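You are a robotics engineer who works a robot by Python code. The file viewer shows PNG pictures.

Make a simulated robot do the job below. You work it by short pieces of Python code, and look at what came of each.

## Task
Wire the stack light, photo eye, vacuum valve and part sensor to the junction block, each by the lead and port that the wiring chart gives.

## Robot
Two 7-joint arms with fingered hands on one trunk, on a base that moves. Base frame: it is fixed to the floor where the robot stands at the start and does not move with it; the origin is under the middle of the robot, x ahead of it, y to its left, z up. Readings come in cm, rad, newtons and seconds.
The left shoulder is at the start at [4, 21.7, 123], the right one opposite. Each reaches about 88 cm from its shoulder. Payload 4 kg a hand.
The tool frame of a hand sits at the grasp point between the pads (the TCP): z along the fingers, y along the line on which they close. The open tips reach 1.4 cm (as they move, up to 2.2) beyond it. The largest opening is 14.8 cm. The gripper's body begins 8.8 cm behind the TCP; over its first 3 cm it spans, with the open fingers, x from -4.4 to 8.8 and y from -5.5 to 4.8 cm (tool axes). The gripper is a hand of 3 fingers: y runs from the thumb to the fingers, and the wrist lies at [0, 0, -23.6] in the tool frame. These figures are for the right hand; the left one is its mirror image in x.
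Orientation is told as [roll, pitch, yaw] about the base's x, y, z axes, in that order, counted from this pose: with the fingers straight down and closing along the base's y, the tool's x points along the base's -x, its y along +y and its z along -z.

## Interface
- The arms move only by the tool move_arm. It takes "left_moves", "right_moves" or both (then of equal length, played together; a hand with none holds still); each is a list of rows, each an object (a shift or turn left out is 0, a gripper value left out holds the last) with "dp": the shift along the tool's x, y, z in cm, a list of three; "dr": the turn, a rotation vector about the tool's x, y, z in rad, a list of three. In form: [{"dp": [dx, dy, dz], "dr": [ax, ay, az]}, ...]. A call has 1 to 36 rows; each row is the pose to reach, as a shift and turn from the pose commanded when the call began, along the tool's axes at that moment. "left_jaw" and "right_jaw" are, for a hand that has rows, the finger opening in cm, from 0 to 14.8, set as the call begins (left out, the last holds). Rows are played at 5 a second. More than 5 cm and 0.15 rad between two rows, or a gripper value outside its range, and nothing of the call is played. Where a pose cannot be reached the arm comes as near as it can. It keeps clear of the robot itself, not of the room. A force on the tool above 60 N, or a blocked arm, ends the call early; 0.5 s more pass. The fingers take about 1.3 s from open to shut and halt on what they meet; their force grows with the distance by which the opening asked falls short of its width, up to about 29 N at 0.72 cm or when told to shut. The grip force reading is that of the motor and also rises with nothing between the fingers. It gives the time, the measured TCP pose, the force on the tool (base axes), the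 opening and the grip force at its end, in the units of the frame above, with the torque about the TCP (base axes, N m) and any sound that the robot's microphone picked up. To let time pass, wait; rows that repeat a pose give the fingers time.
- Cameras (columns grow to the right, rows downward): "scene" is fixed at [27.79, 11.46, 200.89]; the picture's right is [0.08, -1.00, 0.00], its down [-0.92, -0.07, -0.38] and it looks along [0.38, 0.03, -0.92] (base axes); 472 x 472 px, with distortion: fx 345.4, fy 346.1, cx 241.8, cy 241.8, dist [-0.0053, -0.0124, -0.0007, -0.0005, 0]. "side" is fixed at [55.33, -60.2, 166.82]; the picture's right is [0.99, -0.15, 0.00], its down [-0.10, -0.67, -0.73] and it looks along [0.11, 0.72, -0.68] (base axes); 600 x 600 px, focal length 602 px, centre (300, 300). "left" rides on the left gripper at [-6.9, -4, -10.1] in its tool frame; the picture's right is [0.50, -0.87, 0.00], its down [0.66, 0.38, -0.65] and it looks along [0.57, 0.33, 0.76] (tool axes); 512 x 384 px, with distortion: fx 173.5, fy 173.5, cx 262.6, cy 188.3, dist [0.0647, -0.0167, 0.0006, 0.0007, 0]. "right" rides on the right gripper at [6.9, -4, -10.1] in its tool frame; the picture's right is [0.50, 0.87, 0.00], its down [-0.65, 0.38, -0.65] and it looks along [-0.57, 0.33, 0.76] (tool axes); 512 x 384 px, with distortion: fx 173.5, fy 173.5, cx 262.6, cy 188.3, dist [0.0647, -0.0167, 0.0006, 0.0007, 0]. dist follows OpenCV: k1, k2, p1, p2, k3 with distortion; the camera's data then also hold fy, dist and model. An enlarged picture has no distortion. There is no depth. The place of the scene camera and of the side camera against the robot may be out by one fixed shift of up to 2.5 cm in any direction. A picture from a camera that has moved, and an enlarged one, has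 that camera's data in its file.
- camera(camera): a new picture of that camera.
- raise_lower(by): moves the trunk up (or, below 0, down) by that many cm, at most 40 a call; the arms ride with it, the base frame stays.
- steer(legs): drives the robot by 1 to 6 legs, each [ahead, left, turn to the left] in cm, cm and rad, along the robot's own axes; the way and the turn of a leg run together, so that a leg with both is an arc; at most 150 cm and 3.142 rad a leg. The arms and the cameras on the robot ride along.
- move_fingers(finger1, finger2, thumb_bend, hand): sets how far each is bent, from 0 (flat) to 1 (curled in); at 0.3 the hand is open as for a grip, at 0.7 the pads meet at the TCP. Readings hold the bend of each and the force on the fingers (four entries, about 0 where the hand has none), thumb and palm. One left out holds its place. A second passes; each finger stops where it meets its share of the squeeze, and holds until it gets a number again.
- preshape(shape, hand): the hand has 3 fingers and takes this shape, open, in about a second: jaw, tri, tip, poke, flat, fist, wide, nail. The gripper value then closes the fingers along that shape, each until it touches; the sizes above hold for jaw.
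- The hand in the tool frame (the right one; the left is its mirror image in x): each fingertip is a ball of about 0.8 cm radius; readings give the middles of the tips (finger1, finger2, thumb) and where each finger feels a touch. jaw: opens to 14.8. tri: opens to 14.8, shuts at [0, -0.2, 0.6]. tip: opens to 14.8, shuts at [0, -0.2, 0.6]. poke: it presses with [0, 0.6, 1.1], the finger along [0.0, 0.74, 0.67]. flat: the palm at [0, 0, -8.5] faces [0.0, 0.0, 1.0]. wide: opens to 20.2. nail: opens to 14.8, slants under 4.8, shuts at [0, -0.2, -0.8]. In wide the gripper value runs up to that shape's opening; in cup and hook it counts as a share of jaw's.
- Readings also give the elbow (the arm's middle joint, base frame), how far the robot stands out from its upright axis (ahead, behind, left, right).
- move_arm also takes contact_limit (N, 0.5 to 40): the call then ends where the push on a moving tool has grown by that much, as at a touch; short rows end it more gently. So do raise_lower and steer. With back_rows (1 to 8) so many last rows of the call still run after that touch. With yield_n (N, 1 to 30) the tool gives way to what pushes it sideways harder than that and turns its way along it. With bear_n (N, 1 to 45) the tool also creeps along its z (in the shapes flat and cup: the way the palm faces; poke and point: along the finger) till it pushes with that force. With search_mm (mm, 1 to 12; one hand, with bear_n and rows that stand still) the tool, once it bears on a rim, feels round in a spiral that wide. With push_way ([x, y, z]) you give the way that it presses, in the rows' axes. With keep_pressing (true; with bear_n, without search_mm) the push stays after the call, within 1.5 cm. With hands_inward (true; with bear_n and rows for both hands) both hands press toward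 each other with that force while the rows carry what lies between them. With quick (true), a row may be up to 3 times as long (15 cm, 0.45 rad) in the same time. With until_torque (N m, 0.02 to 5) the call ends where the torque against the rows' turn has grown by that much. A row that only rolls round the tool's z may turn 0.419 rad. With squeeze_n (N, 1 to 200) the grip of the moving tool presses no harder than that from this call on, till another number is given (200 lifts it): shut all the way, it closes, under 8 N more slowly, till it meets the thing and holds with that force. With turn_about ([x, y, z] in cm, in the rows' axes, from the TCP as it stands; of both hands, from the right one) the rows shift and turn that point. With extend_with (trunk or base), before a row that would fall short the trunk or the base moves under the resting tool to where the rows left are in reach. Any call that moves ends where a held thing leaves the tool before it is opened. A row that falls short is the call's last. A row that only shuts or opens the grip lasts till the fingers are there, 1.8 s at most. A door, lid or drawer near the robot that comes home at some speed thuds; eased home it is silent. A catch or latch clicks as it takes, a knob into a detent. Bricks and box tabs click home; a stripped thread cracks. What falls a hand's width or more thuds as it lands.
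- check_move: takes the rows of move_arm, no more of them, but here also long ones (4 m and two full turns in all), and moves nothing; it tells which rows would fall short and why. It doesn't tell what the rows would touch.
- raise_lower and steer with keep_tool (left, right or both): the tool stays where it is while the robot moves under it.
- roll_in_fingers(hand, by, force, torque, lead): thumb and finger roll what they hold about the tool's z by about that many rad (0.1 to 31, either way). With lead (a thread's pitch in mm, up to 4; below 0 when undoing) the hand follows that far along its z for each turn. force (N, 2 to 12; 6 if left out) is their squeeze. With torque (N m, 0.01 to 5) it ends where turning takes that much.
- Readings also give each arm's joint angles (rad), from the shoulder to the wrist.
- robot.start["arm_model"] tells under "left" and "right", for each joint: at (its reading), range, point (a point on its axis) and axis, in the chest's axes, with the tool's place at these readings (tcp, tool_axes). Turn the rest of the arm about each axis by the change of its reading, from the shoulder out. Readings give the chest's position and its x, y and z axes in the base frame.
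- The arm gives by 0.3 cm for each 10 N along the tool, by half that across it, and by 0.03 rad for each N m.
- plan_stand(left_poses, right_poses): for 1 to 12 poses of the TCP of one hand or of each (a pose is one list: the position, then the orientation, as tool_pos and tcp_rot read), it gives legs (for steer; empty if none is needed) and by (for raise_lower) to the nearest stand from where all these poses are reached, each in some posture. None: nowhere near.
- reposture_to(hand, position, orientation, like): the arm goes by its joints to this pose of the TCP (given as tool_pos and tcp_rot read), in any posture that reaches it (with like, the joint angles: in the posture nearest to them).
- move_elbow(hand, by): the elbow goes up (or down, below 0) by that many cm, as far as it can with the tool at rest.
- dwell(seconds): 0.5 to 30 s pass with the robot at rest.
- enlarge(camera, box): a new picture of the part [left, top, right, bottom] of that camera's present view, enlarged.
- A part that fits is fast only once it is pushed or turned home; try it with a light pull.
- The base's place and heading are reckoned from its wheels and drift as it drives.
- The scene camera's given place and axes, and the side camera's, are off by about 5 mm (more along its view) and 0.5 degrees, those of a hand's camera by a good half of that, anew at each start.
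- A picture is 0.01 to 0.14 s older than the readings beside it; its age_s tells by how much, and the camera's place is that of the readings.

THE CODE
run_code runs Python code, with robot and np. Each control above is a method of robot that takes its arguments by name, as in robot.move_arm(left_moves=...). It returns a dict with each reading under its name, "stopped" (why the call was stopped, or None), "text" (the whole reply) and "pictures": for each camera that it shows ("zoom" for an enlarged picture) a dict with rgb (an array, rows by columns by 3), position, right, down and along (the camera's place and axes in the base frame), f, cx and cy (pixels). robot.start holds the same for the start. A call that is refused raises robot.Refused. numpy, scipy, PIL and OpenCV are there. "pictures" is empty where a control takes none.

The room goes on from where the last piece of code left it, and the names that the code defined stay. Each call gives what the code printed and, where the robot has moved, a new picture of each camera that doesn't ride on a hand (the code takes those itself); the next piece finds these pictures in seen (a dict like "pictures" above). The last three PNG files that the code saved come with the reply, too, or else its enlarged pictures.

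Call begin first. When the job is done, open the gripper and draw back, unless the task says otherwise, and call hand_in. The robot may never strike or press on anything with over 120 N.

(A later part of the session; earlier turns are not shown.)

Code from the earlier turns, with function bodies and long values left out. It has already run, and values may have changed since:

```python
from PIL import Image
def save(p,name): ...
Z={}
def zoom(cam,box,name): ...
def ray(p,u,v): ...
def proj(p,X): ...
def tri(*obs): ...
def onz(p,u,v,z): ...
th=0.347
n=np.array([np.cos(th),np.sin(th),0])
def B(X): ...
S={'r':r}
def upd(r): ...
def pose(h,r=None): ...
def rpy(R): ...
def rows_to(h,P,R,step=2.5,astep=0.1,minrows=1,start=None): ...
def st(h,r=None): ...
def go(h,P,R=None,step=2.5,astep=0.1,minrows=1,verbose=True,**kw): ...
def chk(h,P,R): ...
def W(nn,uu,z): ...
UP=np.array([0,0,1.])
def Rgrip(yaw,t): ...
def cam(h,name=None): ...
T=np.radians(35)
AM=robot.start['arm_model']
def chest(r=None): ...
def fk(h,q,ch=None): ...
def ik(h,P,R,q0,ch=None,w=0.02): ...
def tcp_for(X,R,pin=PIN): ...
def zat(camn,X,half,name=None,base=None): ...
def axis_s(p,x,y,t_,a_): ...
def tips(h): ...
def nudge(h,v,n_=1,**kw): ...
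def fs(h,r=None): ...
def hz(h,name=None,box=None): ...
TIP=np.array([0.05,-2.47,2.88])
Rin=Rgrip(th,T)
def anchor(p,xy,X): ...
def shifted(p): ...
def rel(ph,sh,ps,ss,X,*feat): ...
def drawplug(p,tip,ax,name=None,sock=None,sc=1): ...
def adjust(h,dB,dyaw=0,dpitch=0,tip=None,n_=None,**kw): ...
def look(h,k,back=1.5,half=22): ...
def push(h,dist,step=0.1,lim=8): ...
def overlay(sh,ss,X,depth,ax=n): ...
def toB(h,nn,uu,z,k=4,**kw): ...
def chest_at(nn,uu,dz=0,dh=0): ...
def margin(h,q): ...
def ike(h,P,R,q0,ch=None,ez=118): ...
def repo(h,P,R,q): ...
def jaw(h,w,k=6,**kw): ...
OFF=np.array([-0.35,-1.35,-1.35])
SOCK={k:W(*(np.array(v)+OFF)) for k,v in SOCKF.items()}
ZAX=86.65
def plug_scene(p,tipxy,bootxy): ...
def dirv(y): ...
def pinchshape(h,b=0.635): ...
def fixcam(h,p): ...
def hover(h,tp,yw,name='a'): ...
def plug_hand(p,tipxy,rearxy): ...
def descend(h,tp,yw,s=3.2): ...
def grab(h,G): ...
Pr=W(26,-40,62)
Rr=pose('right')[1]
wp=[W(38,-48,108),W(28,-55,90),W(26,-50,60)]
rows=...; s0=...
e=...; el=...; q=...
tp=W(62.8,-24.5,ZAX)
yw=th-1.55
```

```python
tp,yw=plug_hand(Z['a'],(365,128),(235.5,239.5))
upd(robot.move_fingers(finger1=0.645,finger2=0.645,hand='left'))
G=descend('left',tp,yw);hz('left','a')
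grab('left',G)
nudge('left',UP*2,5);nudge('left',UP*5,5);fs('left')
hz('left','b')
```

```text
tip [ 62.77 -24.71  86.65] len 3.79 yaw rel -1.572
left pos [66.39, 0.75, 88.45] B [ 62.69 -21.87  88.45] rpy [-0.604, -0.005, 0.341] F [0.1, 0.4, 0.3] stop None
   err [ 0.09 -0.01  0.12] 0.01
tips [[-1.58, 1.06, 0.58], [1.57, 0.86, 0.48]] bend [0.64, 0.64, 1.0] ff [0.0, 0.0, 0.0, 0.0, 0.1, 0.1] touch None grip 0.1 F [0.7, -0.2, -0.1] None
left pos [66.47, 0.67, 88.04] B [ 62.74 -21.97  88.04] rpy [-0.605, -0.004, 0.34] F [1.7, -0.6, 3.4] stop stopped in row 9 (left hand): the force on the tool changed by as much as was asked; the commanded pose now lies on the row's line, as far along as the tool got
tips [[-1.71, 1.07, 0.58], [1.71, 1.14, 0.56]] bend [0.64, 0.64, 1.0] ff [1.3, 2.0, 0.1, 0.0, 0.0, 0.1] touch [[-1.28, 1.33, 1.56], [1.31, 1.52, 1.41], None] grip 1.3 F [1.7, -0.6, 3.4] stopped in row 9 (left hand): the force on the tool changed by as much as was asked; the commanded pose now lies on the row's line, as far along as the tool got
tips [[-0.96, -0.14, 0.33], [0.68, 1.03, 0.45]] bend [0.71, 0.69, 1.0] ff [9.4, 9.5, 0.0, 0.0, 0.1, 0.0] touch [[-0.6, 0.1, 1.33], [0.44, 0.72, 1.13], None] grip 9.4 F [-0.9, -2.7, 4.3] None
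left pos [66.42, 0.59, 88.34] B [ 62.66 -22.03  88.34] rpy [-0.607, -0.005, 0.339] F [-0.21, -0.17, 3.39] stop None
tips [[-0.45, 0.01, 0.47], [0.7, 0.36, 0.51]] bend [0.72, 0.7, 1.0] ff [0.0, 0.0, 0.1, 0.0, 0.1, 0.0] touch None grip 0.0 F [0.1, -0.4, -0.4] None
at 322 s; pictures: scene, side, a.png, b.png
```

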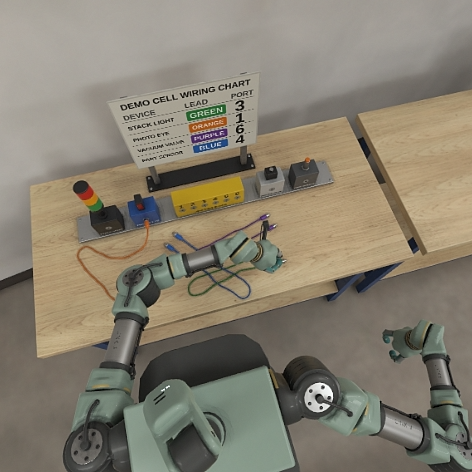

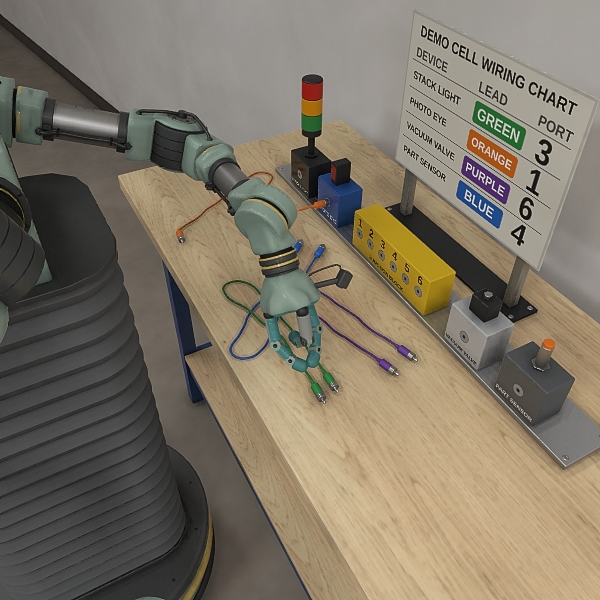

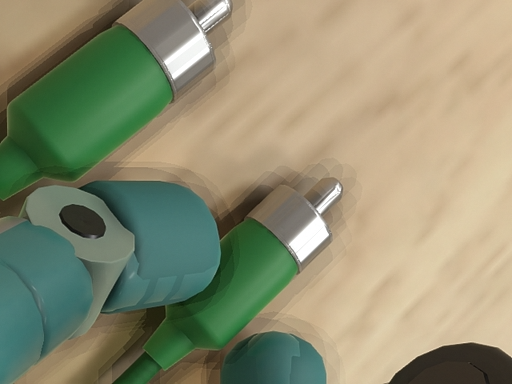

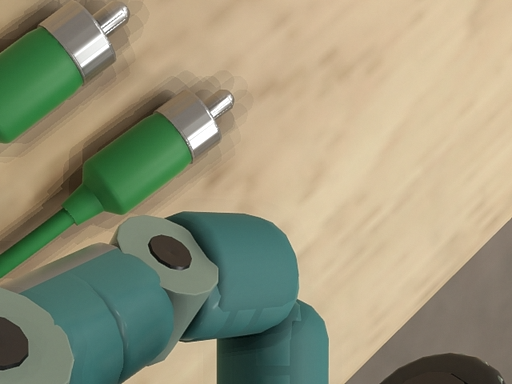

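```python
p=fixcam('left',Z['b'])
tp,yw=plug_hand(p,(226,100),(102,189))
tpB=onz(p,120,14,ZAX);print(B(tpB))
upd(robot.move_fingers(finger1=0.645,finger2=0.645,hand='left'))
zat('side',tp-W(*OFF),30,'c')
```

```text
tip [ 63.74 -25.62  86.65] len 3.8 yaw rel -1.671
[ 66.79 -24.64  86.65]
at 323 s; pictures: scene, side, c.png
```

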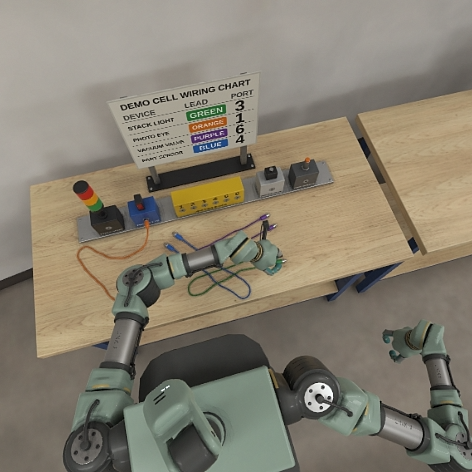

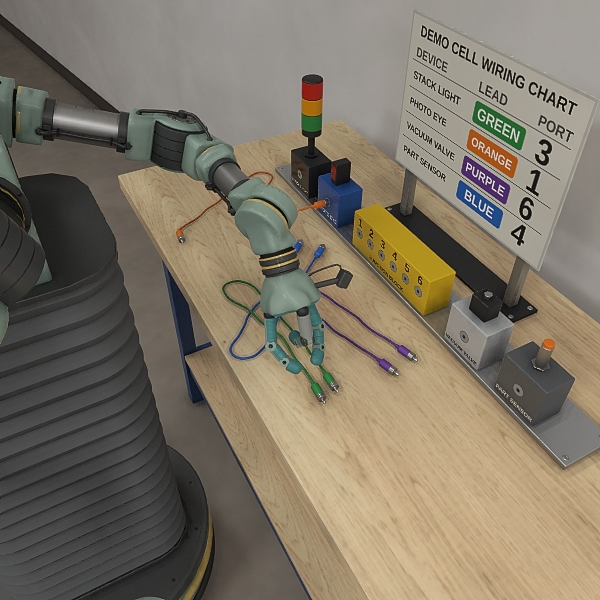

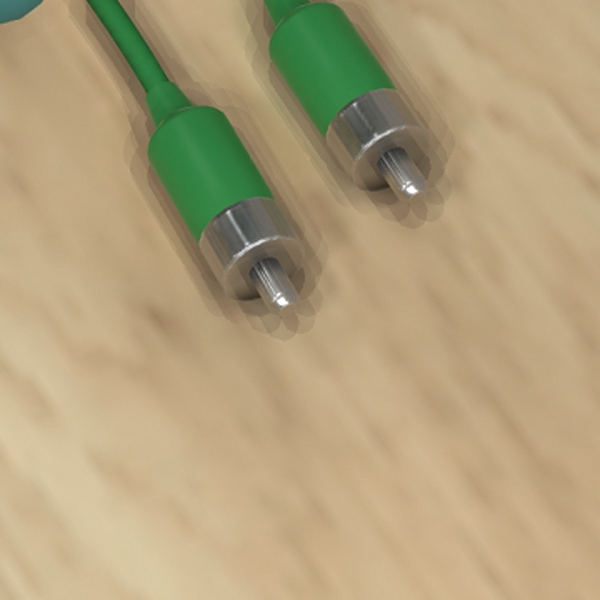

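```python
G=descend('left',tp,yw,s=3.0)
nudge('left',-UP*0.15,2,contact_limit=2);st('left');fs('left')
sd_=np.cross(UP,dirv(yw))
nudge('left',-sd_*1.8,9,contact_limit=3);st('left');fs('left')
nudge('left',sd_*0.45,2)
Z['a']=fixcam('left',hz('left','a'));zat('side',G-W(*OFF)+UP,30,'c')
```

```text
left pos [67.93, 0.09, 88.86] B [ 63.91 -23.02  88.86] rpy [-0.61, -0.009, 0.239] F [-0.8, -0.1, 1.7] stop stopped in row 4 (left hand): the force on the tool changed by as much as was asked; the commanded pose now lies on the row's line, as far along as the tool got
   err [ 0.09  0.01 -0.29] 0.012
left pos [67.95, 0.04, 88.78] B [ 63.91 -23.07  88.78] rpy [-0.608, -0.007, 0.241] F [-0.5, -0.8, 4.6] stop stopped in row 2 (left hand): the force on the tool changed by as much as was asked; the commanded pose now lies on the row's line, as far along as the tool got
tips [[-1.67, 1.02, 0.74], [1.59, 0.85, 0.61]] bend [0.63, 0.64, 1.0] ff [4.2, 0.0, 0.0, 0.0, 0.0, 0.0] touch [[-2.82, 1.74, 0.35], None, None] grip 2.3 F [-0.5, -0.8, 4.6] stopped in row 2 (left hand): the force on the tool changed by as much as was asked; the commanded pose now lies on the row's line, as far along as the tool got
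left pos [66.24, -0.3, 88.53] B [ 62.19 -22.81  88.53] rpy [-0.609, -0.006, 0.241] F [0.2, 0.2, -0.2] stop None
tips [[-1.63, 0.98, 0.63], [1.59, 0.85, 0.61]] bend [0.64, 0.64, 1.0] ff [0.2, 0.1, 0.0, 0.0, 0.0, 0.1] touch None grip 0.1 F [0.2, 0.2, -0.2] None
at 331 s; pictures: scene, side, a.png, c.png
```

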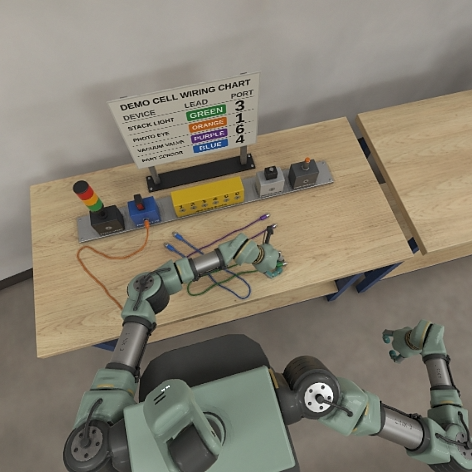

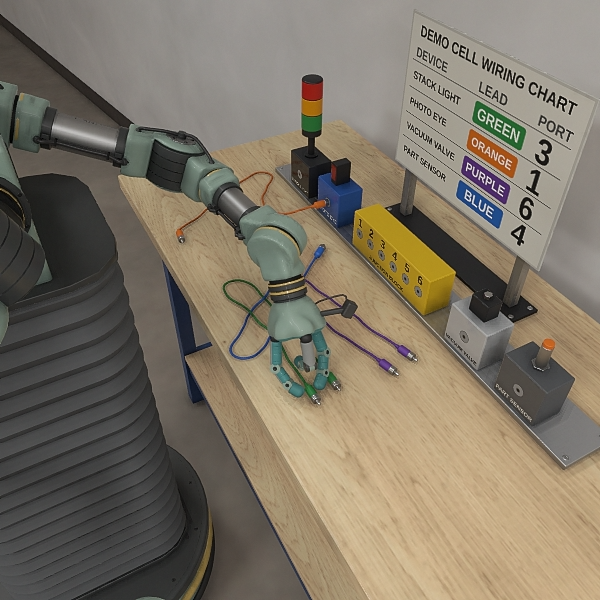

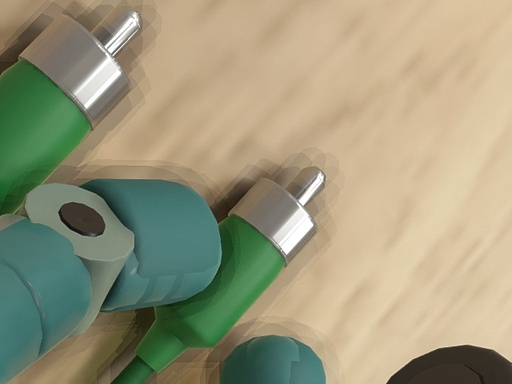

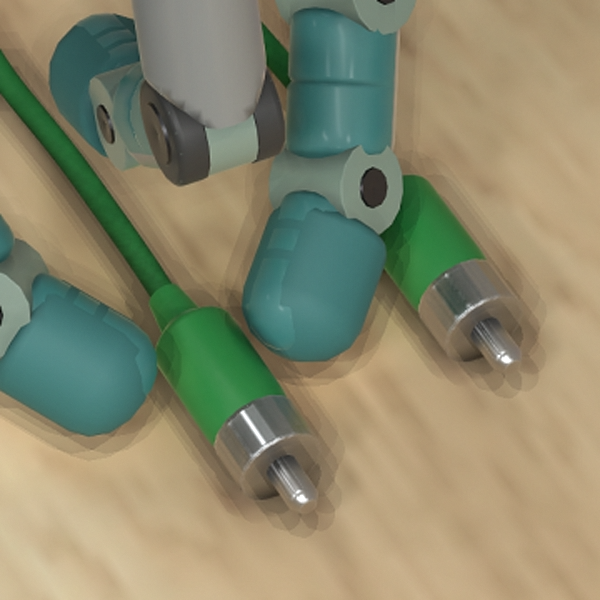

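```python
tp,yw=plug_hand(Z['a'],(317,177),(184,326))
def grab(h):
    upd(robot.move_fingers(finger1=0.652,finger2=0.652,hand=h))
    nudge(h,-UP*1.6,16,contact_limit=3.5);st(h);fs(h)
    upd(robot.move_fingers(finger1=0.665,finger2=0.665,hand=h));fs(h)
    Fz=upd(robot.dwell(seconds=0.5))[h+'_mean force'][2]
    if Fz<4: nudge(h,-UP*0.4,8,contact_limit=max(1.5,4.5-Fz))
    st(h);fs(h)
    for b_ in (0.68,0.70):
        upd(robot.move_fingers(finger1=b_,finger2=b_,hand=h));fs(h)
    st(h)
R=Rgrip(yw,T);G=tp-3.0*dirv(yw)
go('left',tcp_for(G+UP*0.9,R),R,step=0.3,contact_limit=3)
grab('left');hz('left','a');zat('side',G-W(*OFF)+UP,30,'c')
```

```text
tip [ 62.97 -25.63  86.65] len 3.85 yaw rel -1.573
left pos [67.1, -0.19, 88.47] B [ 63.04 -23.    88.47] rpy [-0.614, 0.004, 0.351] F [0.8, 0.4, 0.7] stop None
   err [-0.04 -0.06  0.1 ] 0.008
left pos [67.13, -0.39, 88.01] B [ 63.   -23.2   88.01] rpy [-0.617, 0.002, 0.35] F [-0.3, -1.8, 5.2] stop stopped in row 12 (left hand): the force on the tool changed by as much as was asked; the commanded pose now lies on the row's line, as far along as the tool got
tips [[-1.46, 0.89, 0.55], [1.42, 0.93, 0.6]] bend [0.65, 0.65, 1.0] ff [2.9, 2.8, 0.1, 0.1, 0.0, 0.0] touch [[-1.03, 1.17, 1.49], [0.94, 1.23, 1.39], None] grip 2.9 F [-0.3, -1.8, 5.2] stopped in row 12 (left hand): the force on the tool changed by as much as was asked; the commanded pose now lies on the row's line, as far along as the tool got
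tips [[-1.21, 0.69, 0.58], [1.35, 0.64, 0.65]] bend [0.66, 0.66, 1.0] ff [3.8, 3.4, 0.0, 0.1, 0.1, 0.1] touch [[-0.83, 0.71, 0.8], [0.82, 0.81, 0.8], None] grip 3.3 F [1.6, -1.2, 1.2] None
left pos [67.02, -0.51, 88.19] B [ 62.85 -23.27  88.19] rpy [-0.619, 0.003, 0.349] F [-0.9, -1.0, 6.3] stop stopped in row 7 (left hand): the force on the tool changed by as much as was asked; the commanded pose now lies on the row's line, as far along as the tool got
tips [[-1.35, 0.95, 0.65], [1.27, 1.02, 0.7]] bend [0.65, 0.65, 1.0] ff [3.7, 6.1, 0.1, 0.0, 0.0, 0.0] touch [[-0.86, 1.17, 1.11], [0.79, 1.16, 1.28], None] grip 4.9 F [-0.9, -1.0, 6.3] stopped in row 7 (left hand): the force on the tool changed by as much as was asked; the commanded pose now lies on the row's line, as far along as the tool got
tips [[-1.29, 0.54, 0.75], [1.13, 0.62, 0.62]] bend [0.66, 0.67, 1.0] ff [12.5, 11.4, 0.0, 0.0, 0.1, 0.0] touch [[-0.82, 0.57, 0.96], [0.63, 0.62, 0.78], None] grip 11.8 F [0.8, -1.5, 2.8] None
tips [[-1.25, 0.29, 0.89], [1.3, 0.51, 0.64]] bend [0.67, 0.66, 1.0] ff [5.8, 5.3, 0.1, 0.0, 0.0, 0.0] touch [[-0.72, 0.44, 0.9], [0.75, 0.49, 0.89], None] grip 5.6 F [0.3, -0.8, 2.5] None
left pos [67.23, -0.32, 87.86] B [ 63.11 -23.16  87.86] rpy [-0.616, 0.001, 0.352] F [-0.27, 0.27, 3.41] stop None
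at 344 s; pictures: scene, side, a.png, c.png
```

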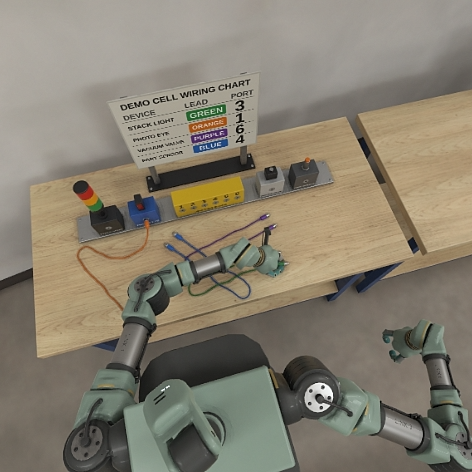

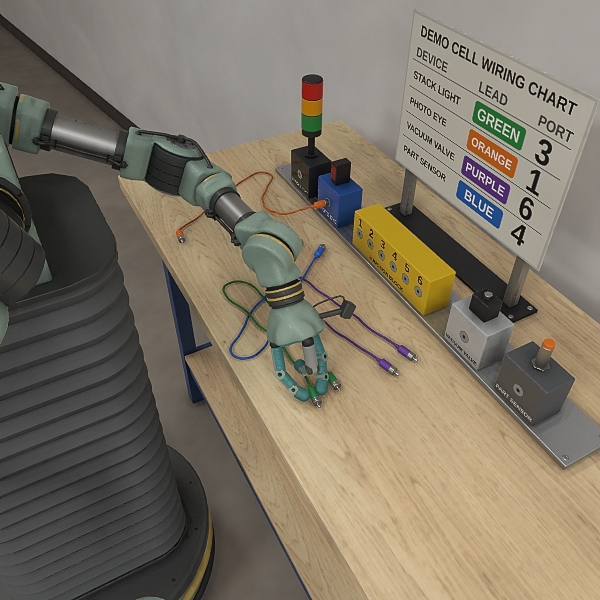

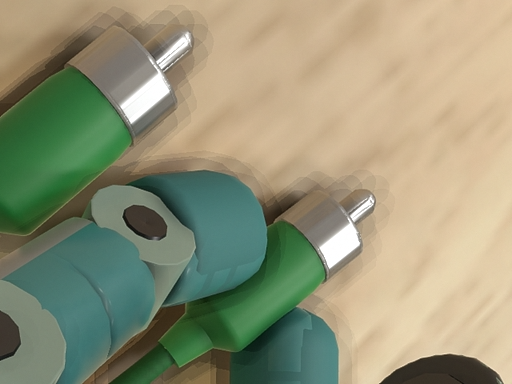

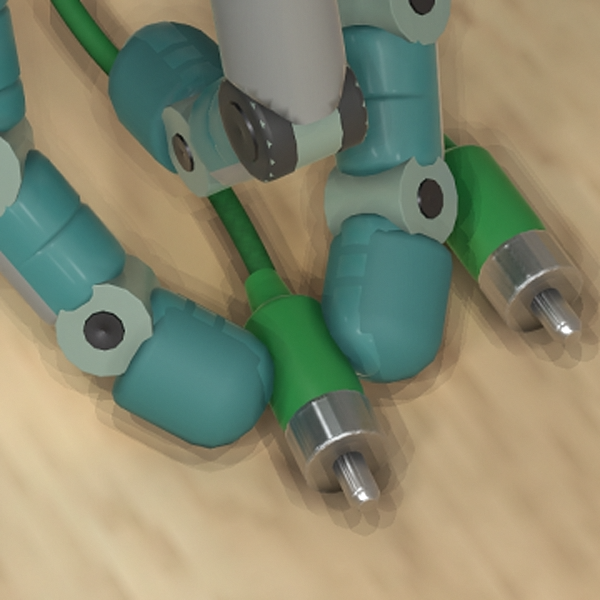

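```python
nudge('left',UP*2,5);upd(robot.move_fingers(finger1=0.72,finger2=0.72,hand='left'));fs('left')
nudge('left',UP*5,5);fs('left');hz('left','a')
def path_rows(h,wps,step=1.8,astep=0.07):
    rows=[];s0=None
    for P_,R_ in wps:
        rows+=rows_to(h,P_,R_,step=step,astep=astep,start=s0);s0=(P_,R_)
    return rows
wps=[(W(72,-13,102),Rgrip(th-1.0,T)),(W(76,4,106),Rgrip(th-0.6,T)),(W(78,22,102),Rgrip(th-0.2,T)),(tcp_for(SOCK['stack']-3*n,Rin,TIP),Rin)]
print(robot.check_move(left_moves=path_rows('left',wps,step=5,astep=0.2))['text'])
```

```text
tips [[-0.21, 0.84, 0.54], [0.23, -0.2, 0.24]] bend [0.7, 0.74, 1.0] ff [0.0, 0.0, 0.1, 0.1, 0.0, 0.0] touch None grip 0.0 F [0.0, -1.0, -0.2] None
tips [[-0.21, 0.84, 0.54], [0.35, -0.16, 0.22]] bend [0.7, 0.73, 1.0] ff [0.0, 0.1, 0.0, 0.1, 0.0, 0.0] touch None grip 0.0 F [-0.9, 0.3, 0.7] None
every row is in reach
left fingertips at the last pose, as now bent (base frame): [[67.1, 57.4, 91.7], [67.9, 57.1, 92.5], [63.3, 55.8, 94.3]]
at 348 s; pictures: scene, side, a.png
```

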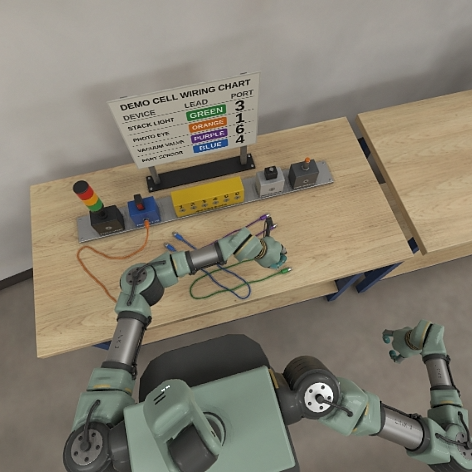

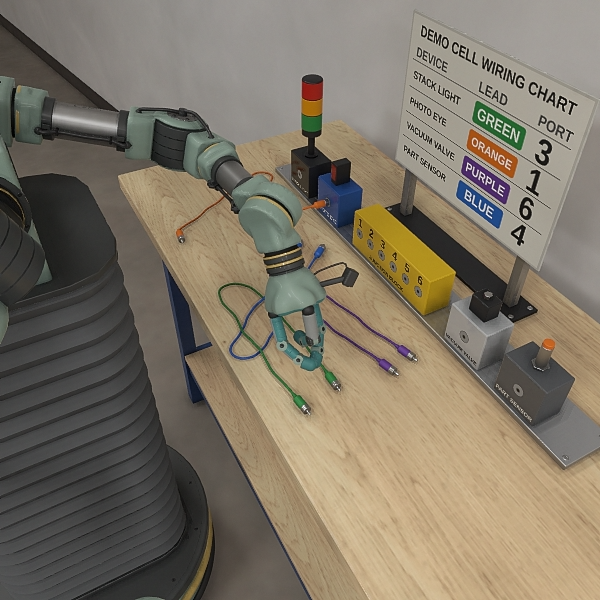

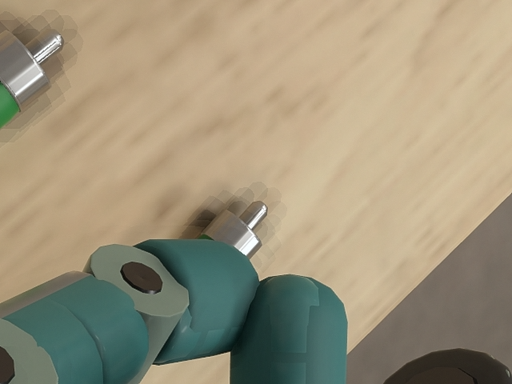

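```python
upd(robot.move_fingers(finger1=0.64,finger2=0.64,hand='left'));print(S['r']['left_fingertips'])
t0=onz(fixcam('left',Z['a']),260,209,ZAX);print(B(t0))
nudge('left',[0,0,0],1,squeeze_n=9)
R=Rgrip(th-1.55,T);G=t0-3.2*dirv(th-1.55)
go('left',tcp_for(G+UP*4.5-dirv(th-1.55)*3.5,R),R,step=1.2)
Z['a']=fixcam('left',zat('left',G+dirv(th-1.55)*0.7,38,'a'))
```

```text
[[-1.57, 1.03, 0.57], [1.73, 0.87, 0.72], [0.06, 2.77, -3.84]]
[ 60.54 -26.56  86.65]
left pos [63.87, 1.55, 92.22] B [ 60.59 -20.26  92.22] rpy [-0.609, 0.001, 0.361] F [0.0, 1.1, -0.5] stop None
   err [-0.17 -0.07 -0.05] 0.007
at 351 s; pictures: scene, side, a.png
```

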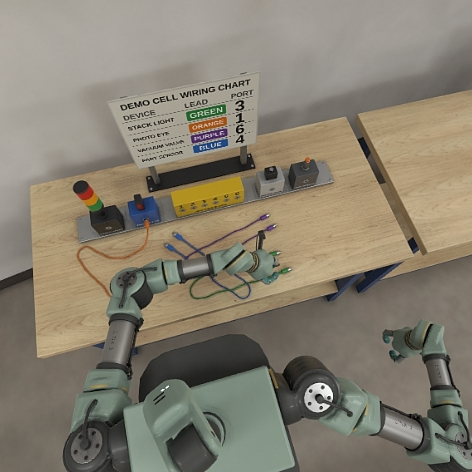

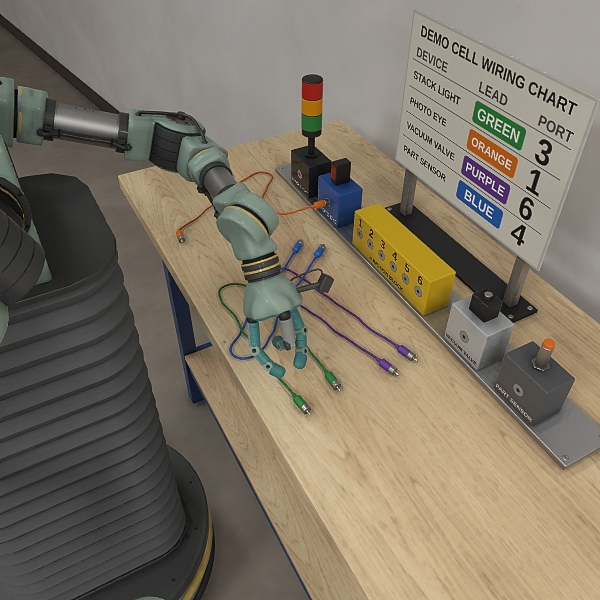

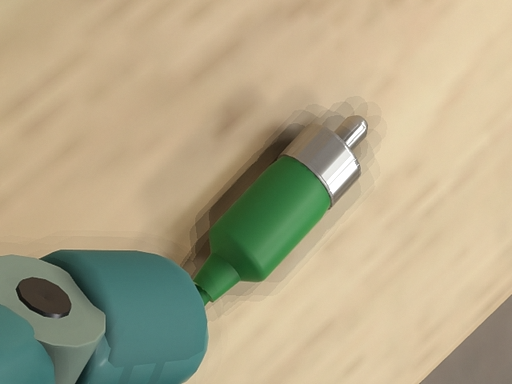

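```python
tp,yw=plug_hand(Z['a'],(358,125),(236,258))
def grab(h,last=(0.70,)):
    upd(robot.move_fingers(finger1=0.652,finger2=0.652,hand=h))
    nudge(h,-UP*1.6,16,contact_limit=3.5);st(h);fs(h)
    upd(robot.move_fingers(finger1=0.665,finger2=0.665,hand=h));fs(h)
    Fz=upd(robot.dwell(seconds=0.5))[h+'_mean force'][2]
    if Fz<3: nudge(h,-UP*0.25,5,contact_limit=max(1.5,3.5-Fz))
    st(h);fs(h)
    for b_ in last:
        upd(robot.move_fingers(finger1=b_,finger2=b_,hand=h));fs(h)
    for i in range(2): upd(robot.dwell(seconds=0.7));fs(h)
    st(h)
G=descend('left',tp,yw,s=3.2)
grab('left');hz('left','a')
```

```text
tip [ 60.59 -26.58  86.65] len 3.8 yaw rel -1.46
left pos [64.79, -1.77, 88.61] B [ 60.33 -23.7   88.61] rpy [-0.611, 0.0, 0.46] F [-1.0, 0.4, -0.2] stop None
   err [-0.   -0.12 -0.04] 0.003
left pos [64.8, -1.89, 87.82] B [ 60.29 -23.81  87.82] rpy [-0.611, 0.0, 0.46] F [0.9, -1.1, 3.2] stop stopped in row 10 (left hand): the force on the tool changed by as much as was asked; the commanded pose now lies on the row's line, as far along as the tool got
tips [[-1.46, 0.82, 0.58], [1.53, 0.85, 0.49]] bend [0.65, 0.65, 1.0] ff [1.6, 1.5, 0.1, 0.0, 0.1, 0.0] touch [[-1.01, 1.16, 1.33], [1.05, 1.15, 1.29], None] grip 1.9 F [0.9, -1.1, 3.2] stopped in row 10 (left hand): the force on the tool changed by as much as was asked; the commanded pose now lies on the row's line, as far along as the tool got
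tips [[-1.39, 0.87, 0.6], [1.42, 0.88, 0.52]] bend [0.65, 0.65, 1.0] ff [2.7, 3.2, 0.1, 0.0, 0.1, 0.1] touch [[-0.9, 1.1, 0.93], [0.86, 1.05, 1.12], None] grip 2.3 F [1.3, -0.9, 3.0] None
left pos [64.71, -1.89, 87.96] B [ 60.21 -23.78  87.96] rpy [-0.612, 0.0, 0.46] F [0.54, -1.43, 3.35] stop None
tips [[-1.39, 0.87, 0.6], [1.42, 0.88, 0.52]] bend [0.65, 0.65, 1.0] ff [2.7, 3.0, 0.0, 0.1, 0.1, 0.0] touch [[-0.81, 1.12, 1.0], [0.87, 1.21, 1.08], None] grip 2.8 F [0.2, -1.3, 3.1] None
tips [[-1.38, 0.56, 0.69], [1.4, 0.61, 0.62]] bend [0.66, 0.66, 1.0] ff [1.5, 1.6, 0.1, 0.0, 0.0, 0.0] touch [[-0.85, 0.72, 0.95], [0.83, 0.88, 0.93], None] grip 1.2 F [-0.3, 0.5, 1.8] None
tips [[-1.38, 0.56, 0.69], [1.4, 0.61, 0.62]] bend [0.66, 0.66, 1.0] ff [1.4, 1.5, 0.0, 0.0, 0.1, 0.0] touch [[-0.84, 0.76, 0.89], [0.78, 0.79, 0.86], None] grip 1.2 F [-0.1, 0.3, 1.9] None
tips [[-1.38, 0.56, 0.69], [1.4, 0.61, 0.62]] bend [0.66, 0.66, 1.0] ff [1.4, 1.5, 0.0, 0.0, 0.0, 0.0] touch [[-0.82, 0.76, 0.81], [0.79, 0.79, 0.89], None] grip 1.5 F [-0.2, -0.4, 1.3] None
left pos [64.71, -1.89, 87.92] B [ 60.21 -23.78  87.92] rpy [-0.611, 0.001, 0.46] F [-0.36, 0.65, 1.32] stop None
at 362 s; pictures: scene, side, a.png
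```

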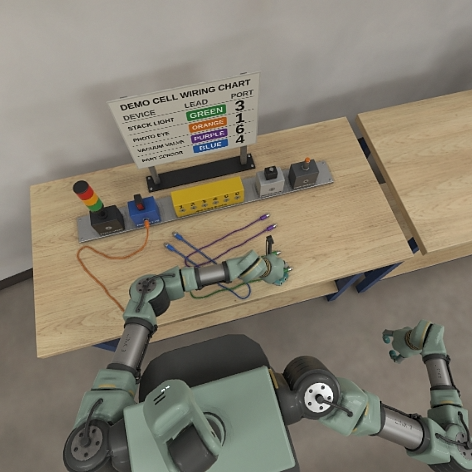

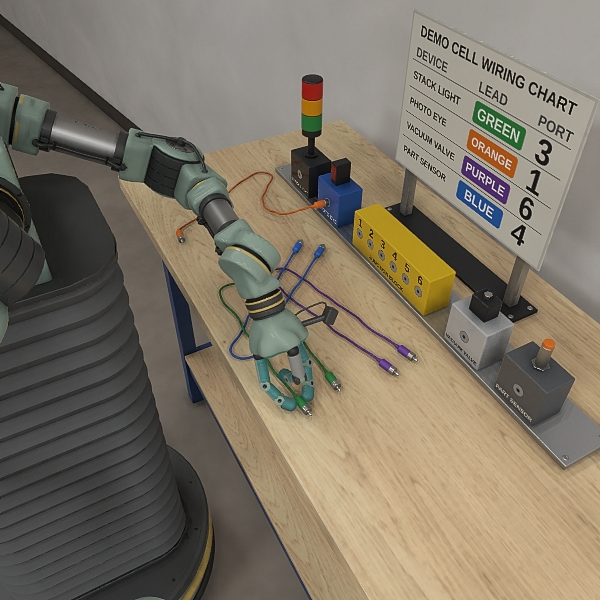

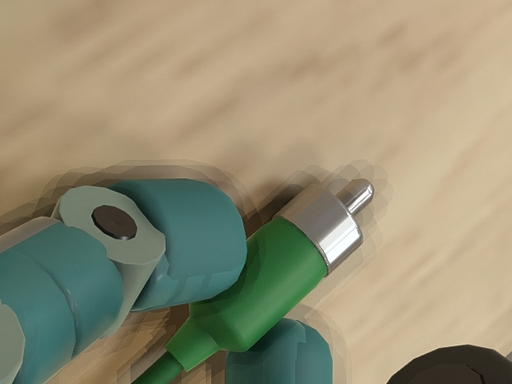

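```python
nudge('left',[0,0,0],5,squeeze_n=200);fs('left')
upd(robot.dwell(seconds=1));fs('left')
if min(S['r']['left_finger forces'][:2])<4:
    upd(robot.move_fingers(finger1=0.72,finger2=0.72,hand='left'));fs('left')
    upd(robot.dwell(seconds=1));fs('left')
st('left');hz('left','a')
```

```text
tips [[-1.38, 0.36, 0.73], [1.39, 0.45, 0.71]] bend [0.66, 0.66, 1.0] ff [1.1, 1.0, 0.1, 0.0, 0.0, 0.0] touch [[-0.84, 0.54, 0.9], [0.67, 0.52, 0.91], None] grip 1.2 F [-0.4, 0.4, 0.0] None
tips [[-1.38, 0.36, 0.73], [1.39, 0.45, 0.71]] bend [0.66, 0.66, 1.0] ff [1.1, 1.1, 0.1, 0.0, 0.0, 0.0] touch [[-0.8, 0.57, 0.88], [0.75, 0.45, 0.96], None] grip 1.1 F [0.2, 0.8, -0.2] None
tips [[-1.3, 0.28, 0.63], [1.16, 0.25, 0.68]] bend [0.67, 0.67, 1.0] ff [8.2, 8.4, 0.0, 0.1, 0.0, 0.0] touch [[-0.79, 0.42, 0.85], [0.74, 0.39, 0.85], None] grip 8.6 F [-0.8, 0.4, 0.3] None
tips [[-1.3, 0.28, 0.63], [1.16, 0.25, 0.68]] bend [0.67, 0.67, 1.0] ff [8.3, 8.4, 0.0, 0.1, 0.0, 0.1] touch [[-0.81, 0.38, 0.81], [0.7, 0.44, 0.78], None] grip 8.0 F [-0.8, -0.3, -0.1] None
left pos [64.72, -1.91, 87.88] B [ 60.21 -23.81  87.88] rpy [-0.613, 0.002, 0.457] F [-0.3, 0.21, -0.07] stop None
at 367 s; pictures: scene, side, a.png
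```

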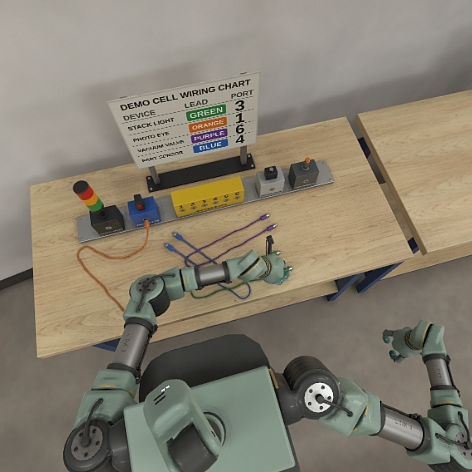

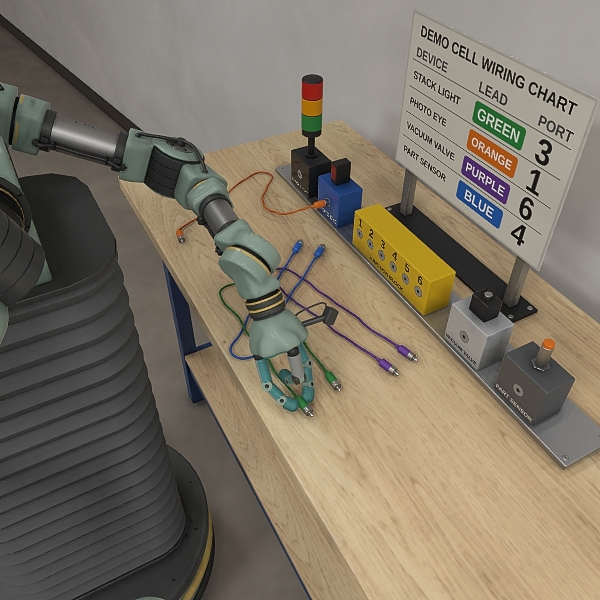

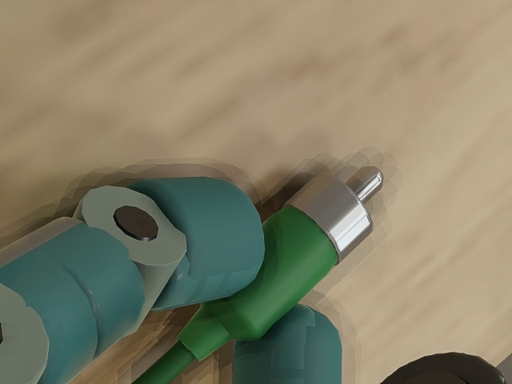

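```python
nudge('left',UP*1.2,4);upd(robot.dwell(seconds=2));fs('left')
def held(h): return min(S['r'][h+'_finger forces'][:2])>2.5
def carry(h,wps):
    for P_,R_ in wps:
        if not held(h): print('LOST');return False
        r=go(h,P_,R_,step=1.3,astep=0.06);fs(h)
        if r['stopped']: return False
    return True
carry('left',[(W(61,-23,94),pose('left')[1]),(W(71,-14,96),Rgrip(th-1.1,T)),(W(77,0,97),Rgrip(th-0.8,T))])
hz('left','a')
```

```text
tips [[-1.3, 0.28, 0.63], [1.16, 0.25, 0.68]] bend [0.67, 0.67, 1.0] ff [8.2, 8.4, 0.0, 0.0, 0.1, 0.0] touch [[-0.79, 0.33, 0.77], [0.75, 0.46, 0.79], None] grip 8.5 F [-0.1, 0.2, -0.4] None
left pos [65.19, -1.08, 93.87] B [ 60.94 -23.19  93.87] rpy [-0.611, 0.001, 0.461] F [0.8, -0.1, -0.4] stop None
   err [-0.    0.2   0.13] 0.005
tips [[-1.3, 0.28, 0.63], [1.16, 0.25, 0.68]] bend [0.67, 0.67, 1.0] ff [8.1, 8.4, 0.0, 0.1, 0.0, 0.1] touch [[-0.79, 0.39, 0.79], [0.69, 0.38, 0.72], None] grip 7.9 F [0.8, -0.1, -0.4] None
left pos [71.68, 11.08, 96.23] B [ 71.18 -13.96  96.23] rpy [-0.609, -0.001, 0.811] F [0.3, -0.1, -0.2] stop None
   err [-0.15 -0.1  -0.23] 0.007
tips [[-1.3, 0.28, 0.63], [1.16, 0.25, 0.68]] bend [0.67, 0.67, 1.0] ff [8.2, 8.3, 0.0, 0.1, 0.1, 0.0] touch [[-0.8, 0.4, 0.79], [0.71, 0.45, 0.8], None] grip 8.1 F [0.3, -0.1, -0.2] None
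left pos [72.24, 26.14, 96.87] B [76.82  0.01 96.87] rpy [-0.611, -0.003, 1.122] F [0.1, 0.1, -1.0] stop None
   err [0.17 0.05 0.13] 0.005
tips [[-1.3, 0.28, 0.63], [1.16, 0.25, 0.68]] bend [0.67, 0.67, 1.0] ff [8.0, 8.3, 0.0, 0.1, 0.0, 0.0] touch [[-0.7, 0.36, 0.8], [0.69, 0.41, 0.85], None] grip 8.1 F [0.1, 0.1, -1.0] None
at 377 s; pictures: scene, side, a.png
```

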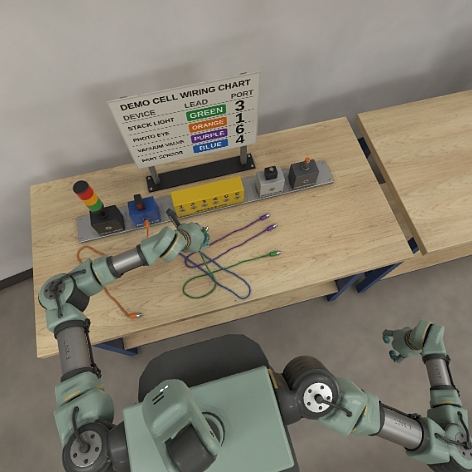

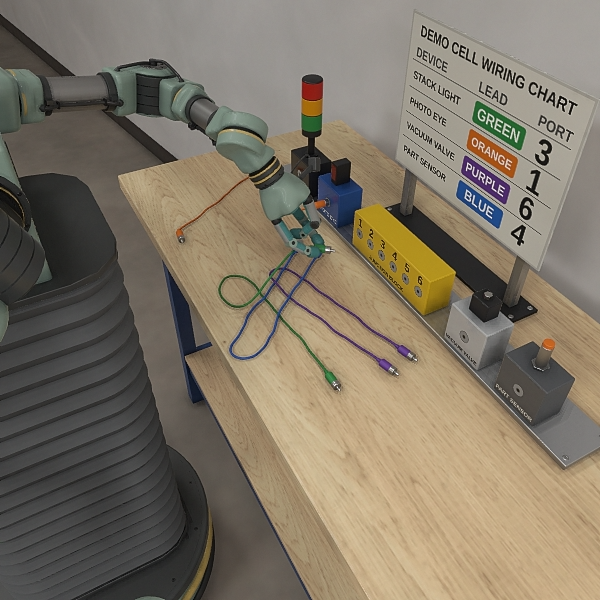

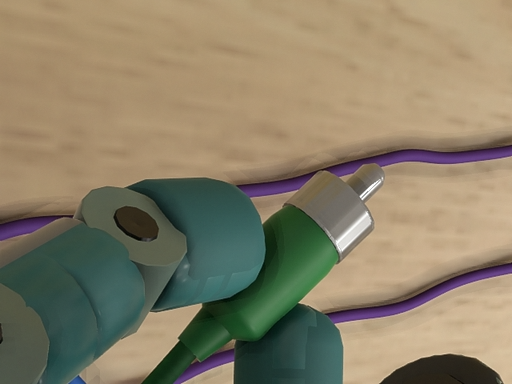

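```python
carry('left',[(W(76,15,98),Rgrip(th-0.5,T)),(W(78,26,97),Rgrip(th-0.2,T))])
print(S['r']['left_joint angles'])
hz('left','a');zoom('side',[170,180,400,410],'b')
```

```text
left pos [66.41, 39.78, 97.87] B [75.98 14.82 97.87] rpy [-0.612, 0.004, 1.416] F [0.0, 0.0, -0.1] stop None
   err [-0.04  0.17  0.13] 0.005
tips [[-1.3, 0.28, 0.63], [1.16, 0.25, 0.68]] bend [0.67, 0.67, 1.0] ff [8.1, 8.2, 0.0, 0.0, 0.0, 0.0] touch [[-0.73, 0.37, 0.78], [0.72, 0.4, 0.77], None] grip 7.8 F [0.0, 0.0, -0.1] None
left pos [64.43, 51.19, 97.1] B [78.   26.23 97.1 ] rpy [-0.614, 0.003, 1.714] F [0.5, 1.1, 0.5] stop None
   err [ 0.08 -0.21 -0.1 ] 0.006
tips [[-1.3, 0.28, 0.63], [1.16, 0.25, 0.68]] bend [0.67, 0.67, 1.0] ff [8.0, 8.1, 0.0, 0.0, 0.0, 0.1] touch [[-0.79, 0.38, 0.84], [0.66, 0.39, 0.86], None] grip 8.2 F [0.5, 1.1, 0.5] None
[1.304, 0.794, -1.443, 2.018, -2.744, 1.515, 0.642]
at 382 s; pictures: scene, side, a.png, b.png
```

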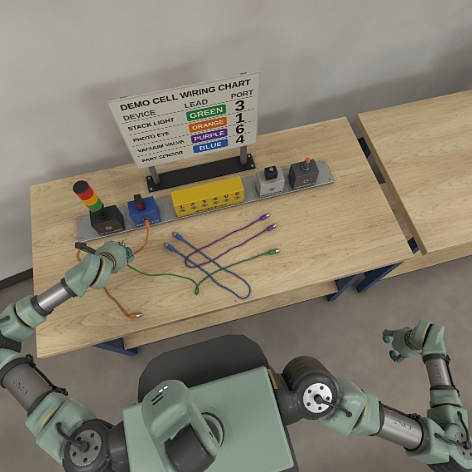

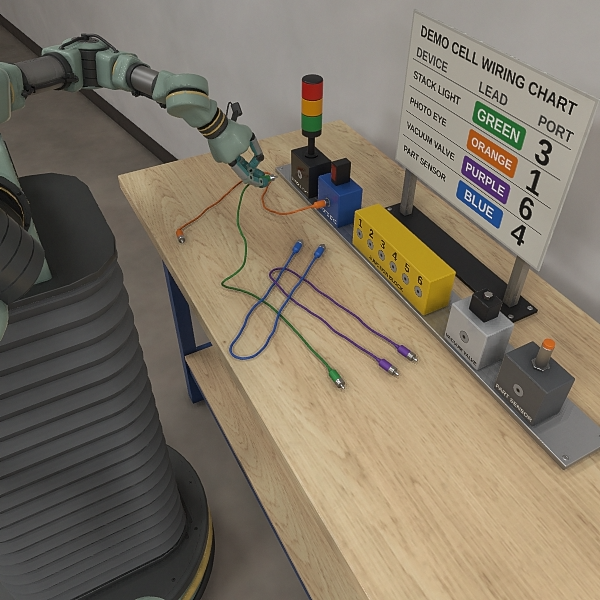

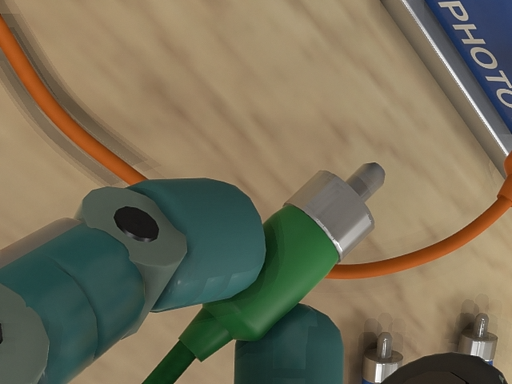

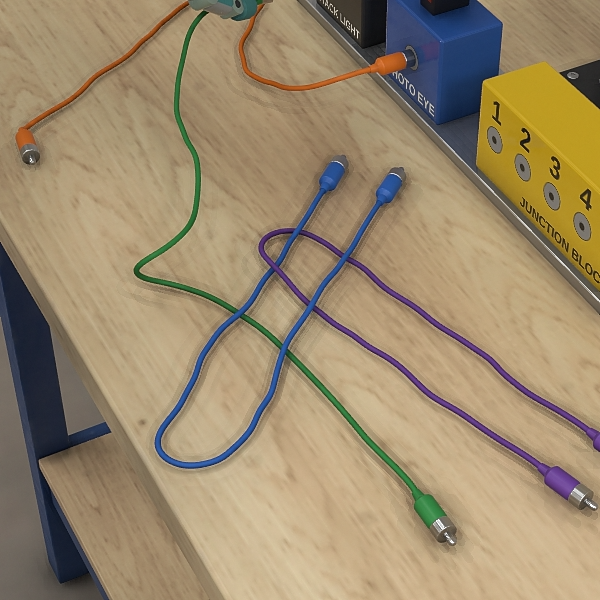

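```python
TIP=np.array([0,-2.06,2.39]);Rin=Rgrip(th,T-0.04)
r=upd(robot.move_elbow(hand='left',by=7));print(r['left_joint angles'])
def approach(h,k,d=2.0):
    carry(h,[(tcp_for(SOCK[k]-4.5*n+UP*1.0,Rin,TIP),Rin)])
    go(h,tcp_for(SOCK[k]-d*n,Rin,TIP),Rin,step=0.6,contact_limit=3);fs(h)
    print(S['r'][h+'_joint angles'])
    look(h,k,back=2.0)
approach('left','stack')
```

```text
[1.602, 0.773, -1.847, 2.012, -2.611, 1.269, 0.915]
left pos [66.57, 57.13, 93.49] B [82.03 31.09 93.49] rpy [-0.576, 0.0, 1.924] F [0.2, 0.6, -0.3] stop None
   err [ 0.06 -0.12  0.01] 0.008
tips [[-1.3, 0.28, 0.63], [1.16, 0.25, 0.68]] bend [0.67, 0.67, 1.0] ff [7.8, 8.1, 0.0, 0.0, 0.0, 0.1] touch [[-0.63, 0.43, 0.82], [0.72, 0.45, 0.72], None] grip 7.7 F [0.2, 0.6, -0.3] None
left pos [68.94, 57.87, 92.45] B [84.51 30.98 92.45] rpy [-0.575, 0.0, 1.914] F [-0.7, 0.4, -0.6] stop None
   err [ 0.04 -0.01  0.05] 0.006
tips [[-1.3, 0.28, 0.63], [1.16, 0.25, 0.68]] bend [0.67, 0.67, 1.0] ff [8.0, 8.1, 0.1, 0.0, 0.0, 0.0] touch [[-0.7, 0.31, 0.8], [0.76, 0.38, 0.84], None] grip 7.9 F [-0.7, 0.4, -0.6] None
[1.524, 0.709, -1.859, 1.695, -2.545, 1.18, 0.927]
at 387 s; pictures: scene, side, a.png, b.png
```

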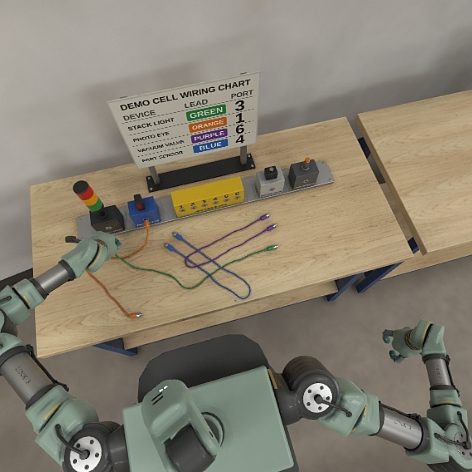

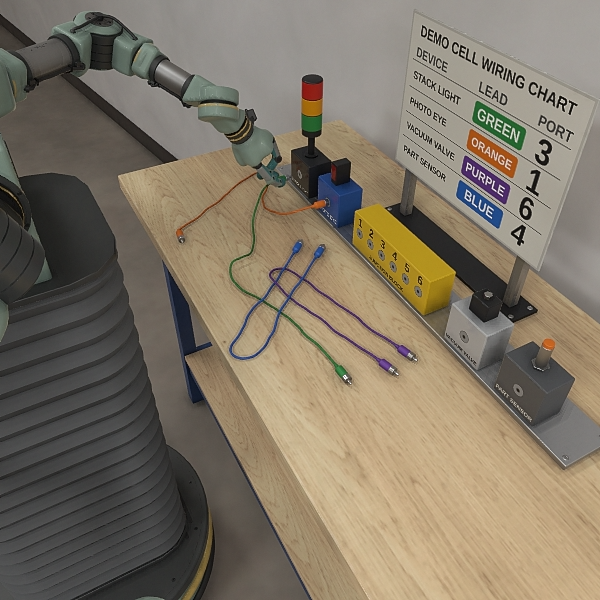

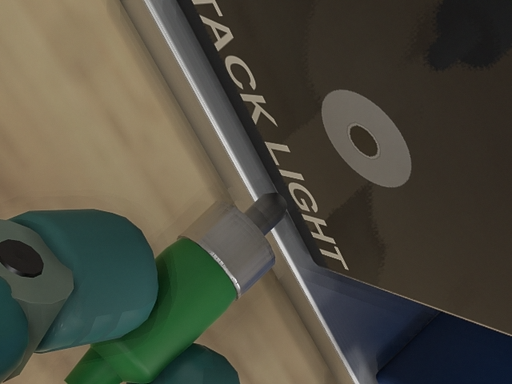

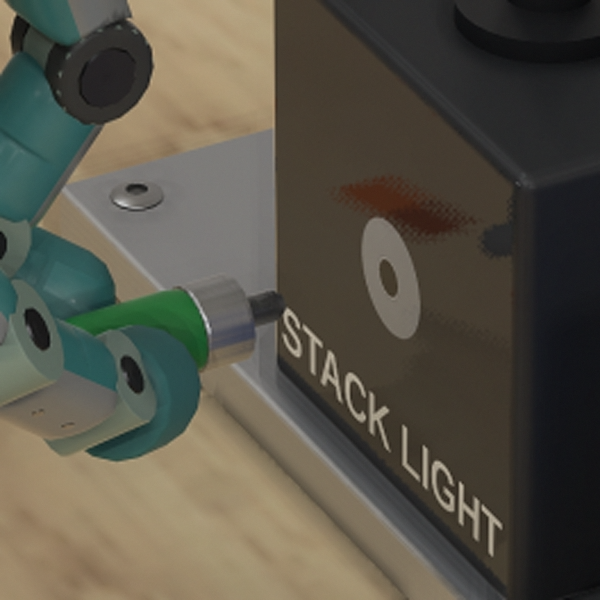

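```python
def measure(k,sh,ss,th_,ts,bh,bs,h='left'):
    X=SOCK[k]
    out,A,Bc=rel(fixcam(h,Z['a']),sh,Z['b'],ss,X,(th_,ts),(bh,bs))
    d=B(out[0]-out[1]);o=B(out[0])
    ax=out[0]-out[1];ax/=np.linalg.norm(ax)
    i1=drawplug(A,X+out[0],ax,sc=1.5);i2=drawplug(Bc,X+out[0],ax,sc=0.96)
    Image.fromarray(np.hstack([i1,i2])).save('d.png')
    return o,np.arctan2(d[1],d[0]),np.arctan2(d[2],d[0])
o,ya,pi_=measure('stack',(364,141),(388,277),(272,205),(269,306),(211,267),(196,328))
adjust('left',(-1.0-o[0],-o[1],-o[2]),-0.8*ya,-0.8*(pi_-0.02));st('left')
look('left','stack')
```

```text
hand cam shift [-0.01  0.06 -0.04]
rel [-2.12  0.27 -0.08] [0.03, 0.03]
rel [-3.6   0.18 -0.05] [0.01, 0.01]
len 1.49 yaw 0.063 pitch -0.017
left pos [69.96, 58.09, 92.55] B [85.55 30.84 92.55] rpy [-0.597, 0.005, 1.865] F [0.1, 0.1, -0.2] stop None
at 387 s; pictures: scene, side, d.png, a.png, b.png
```

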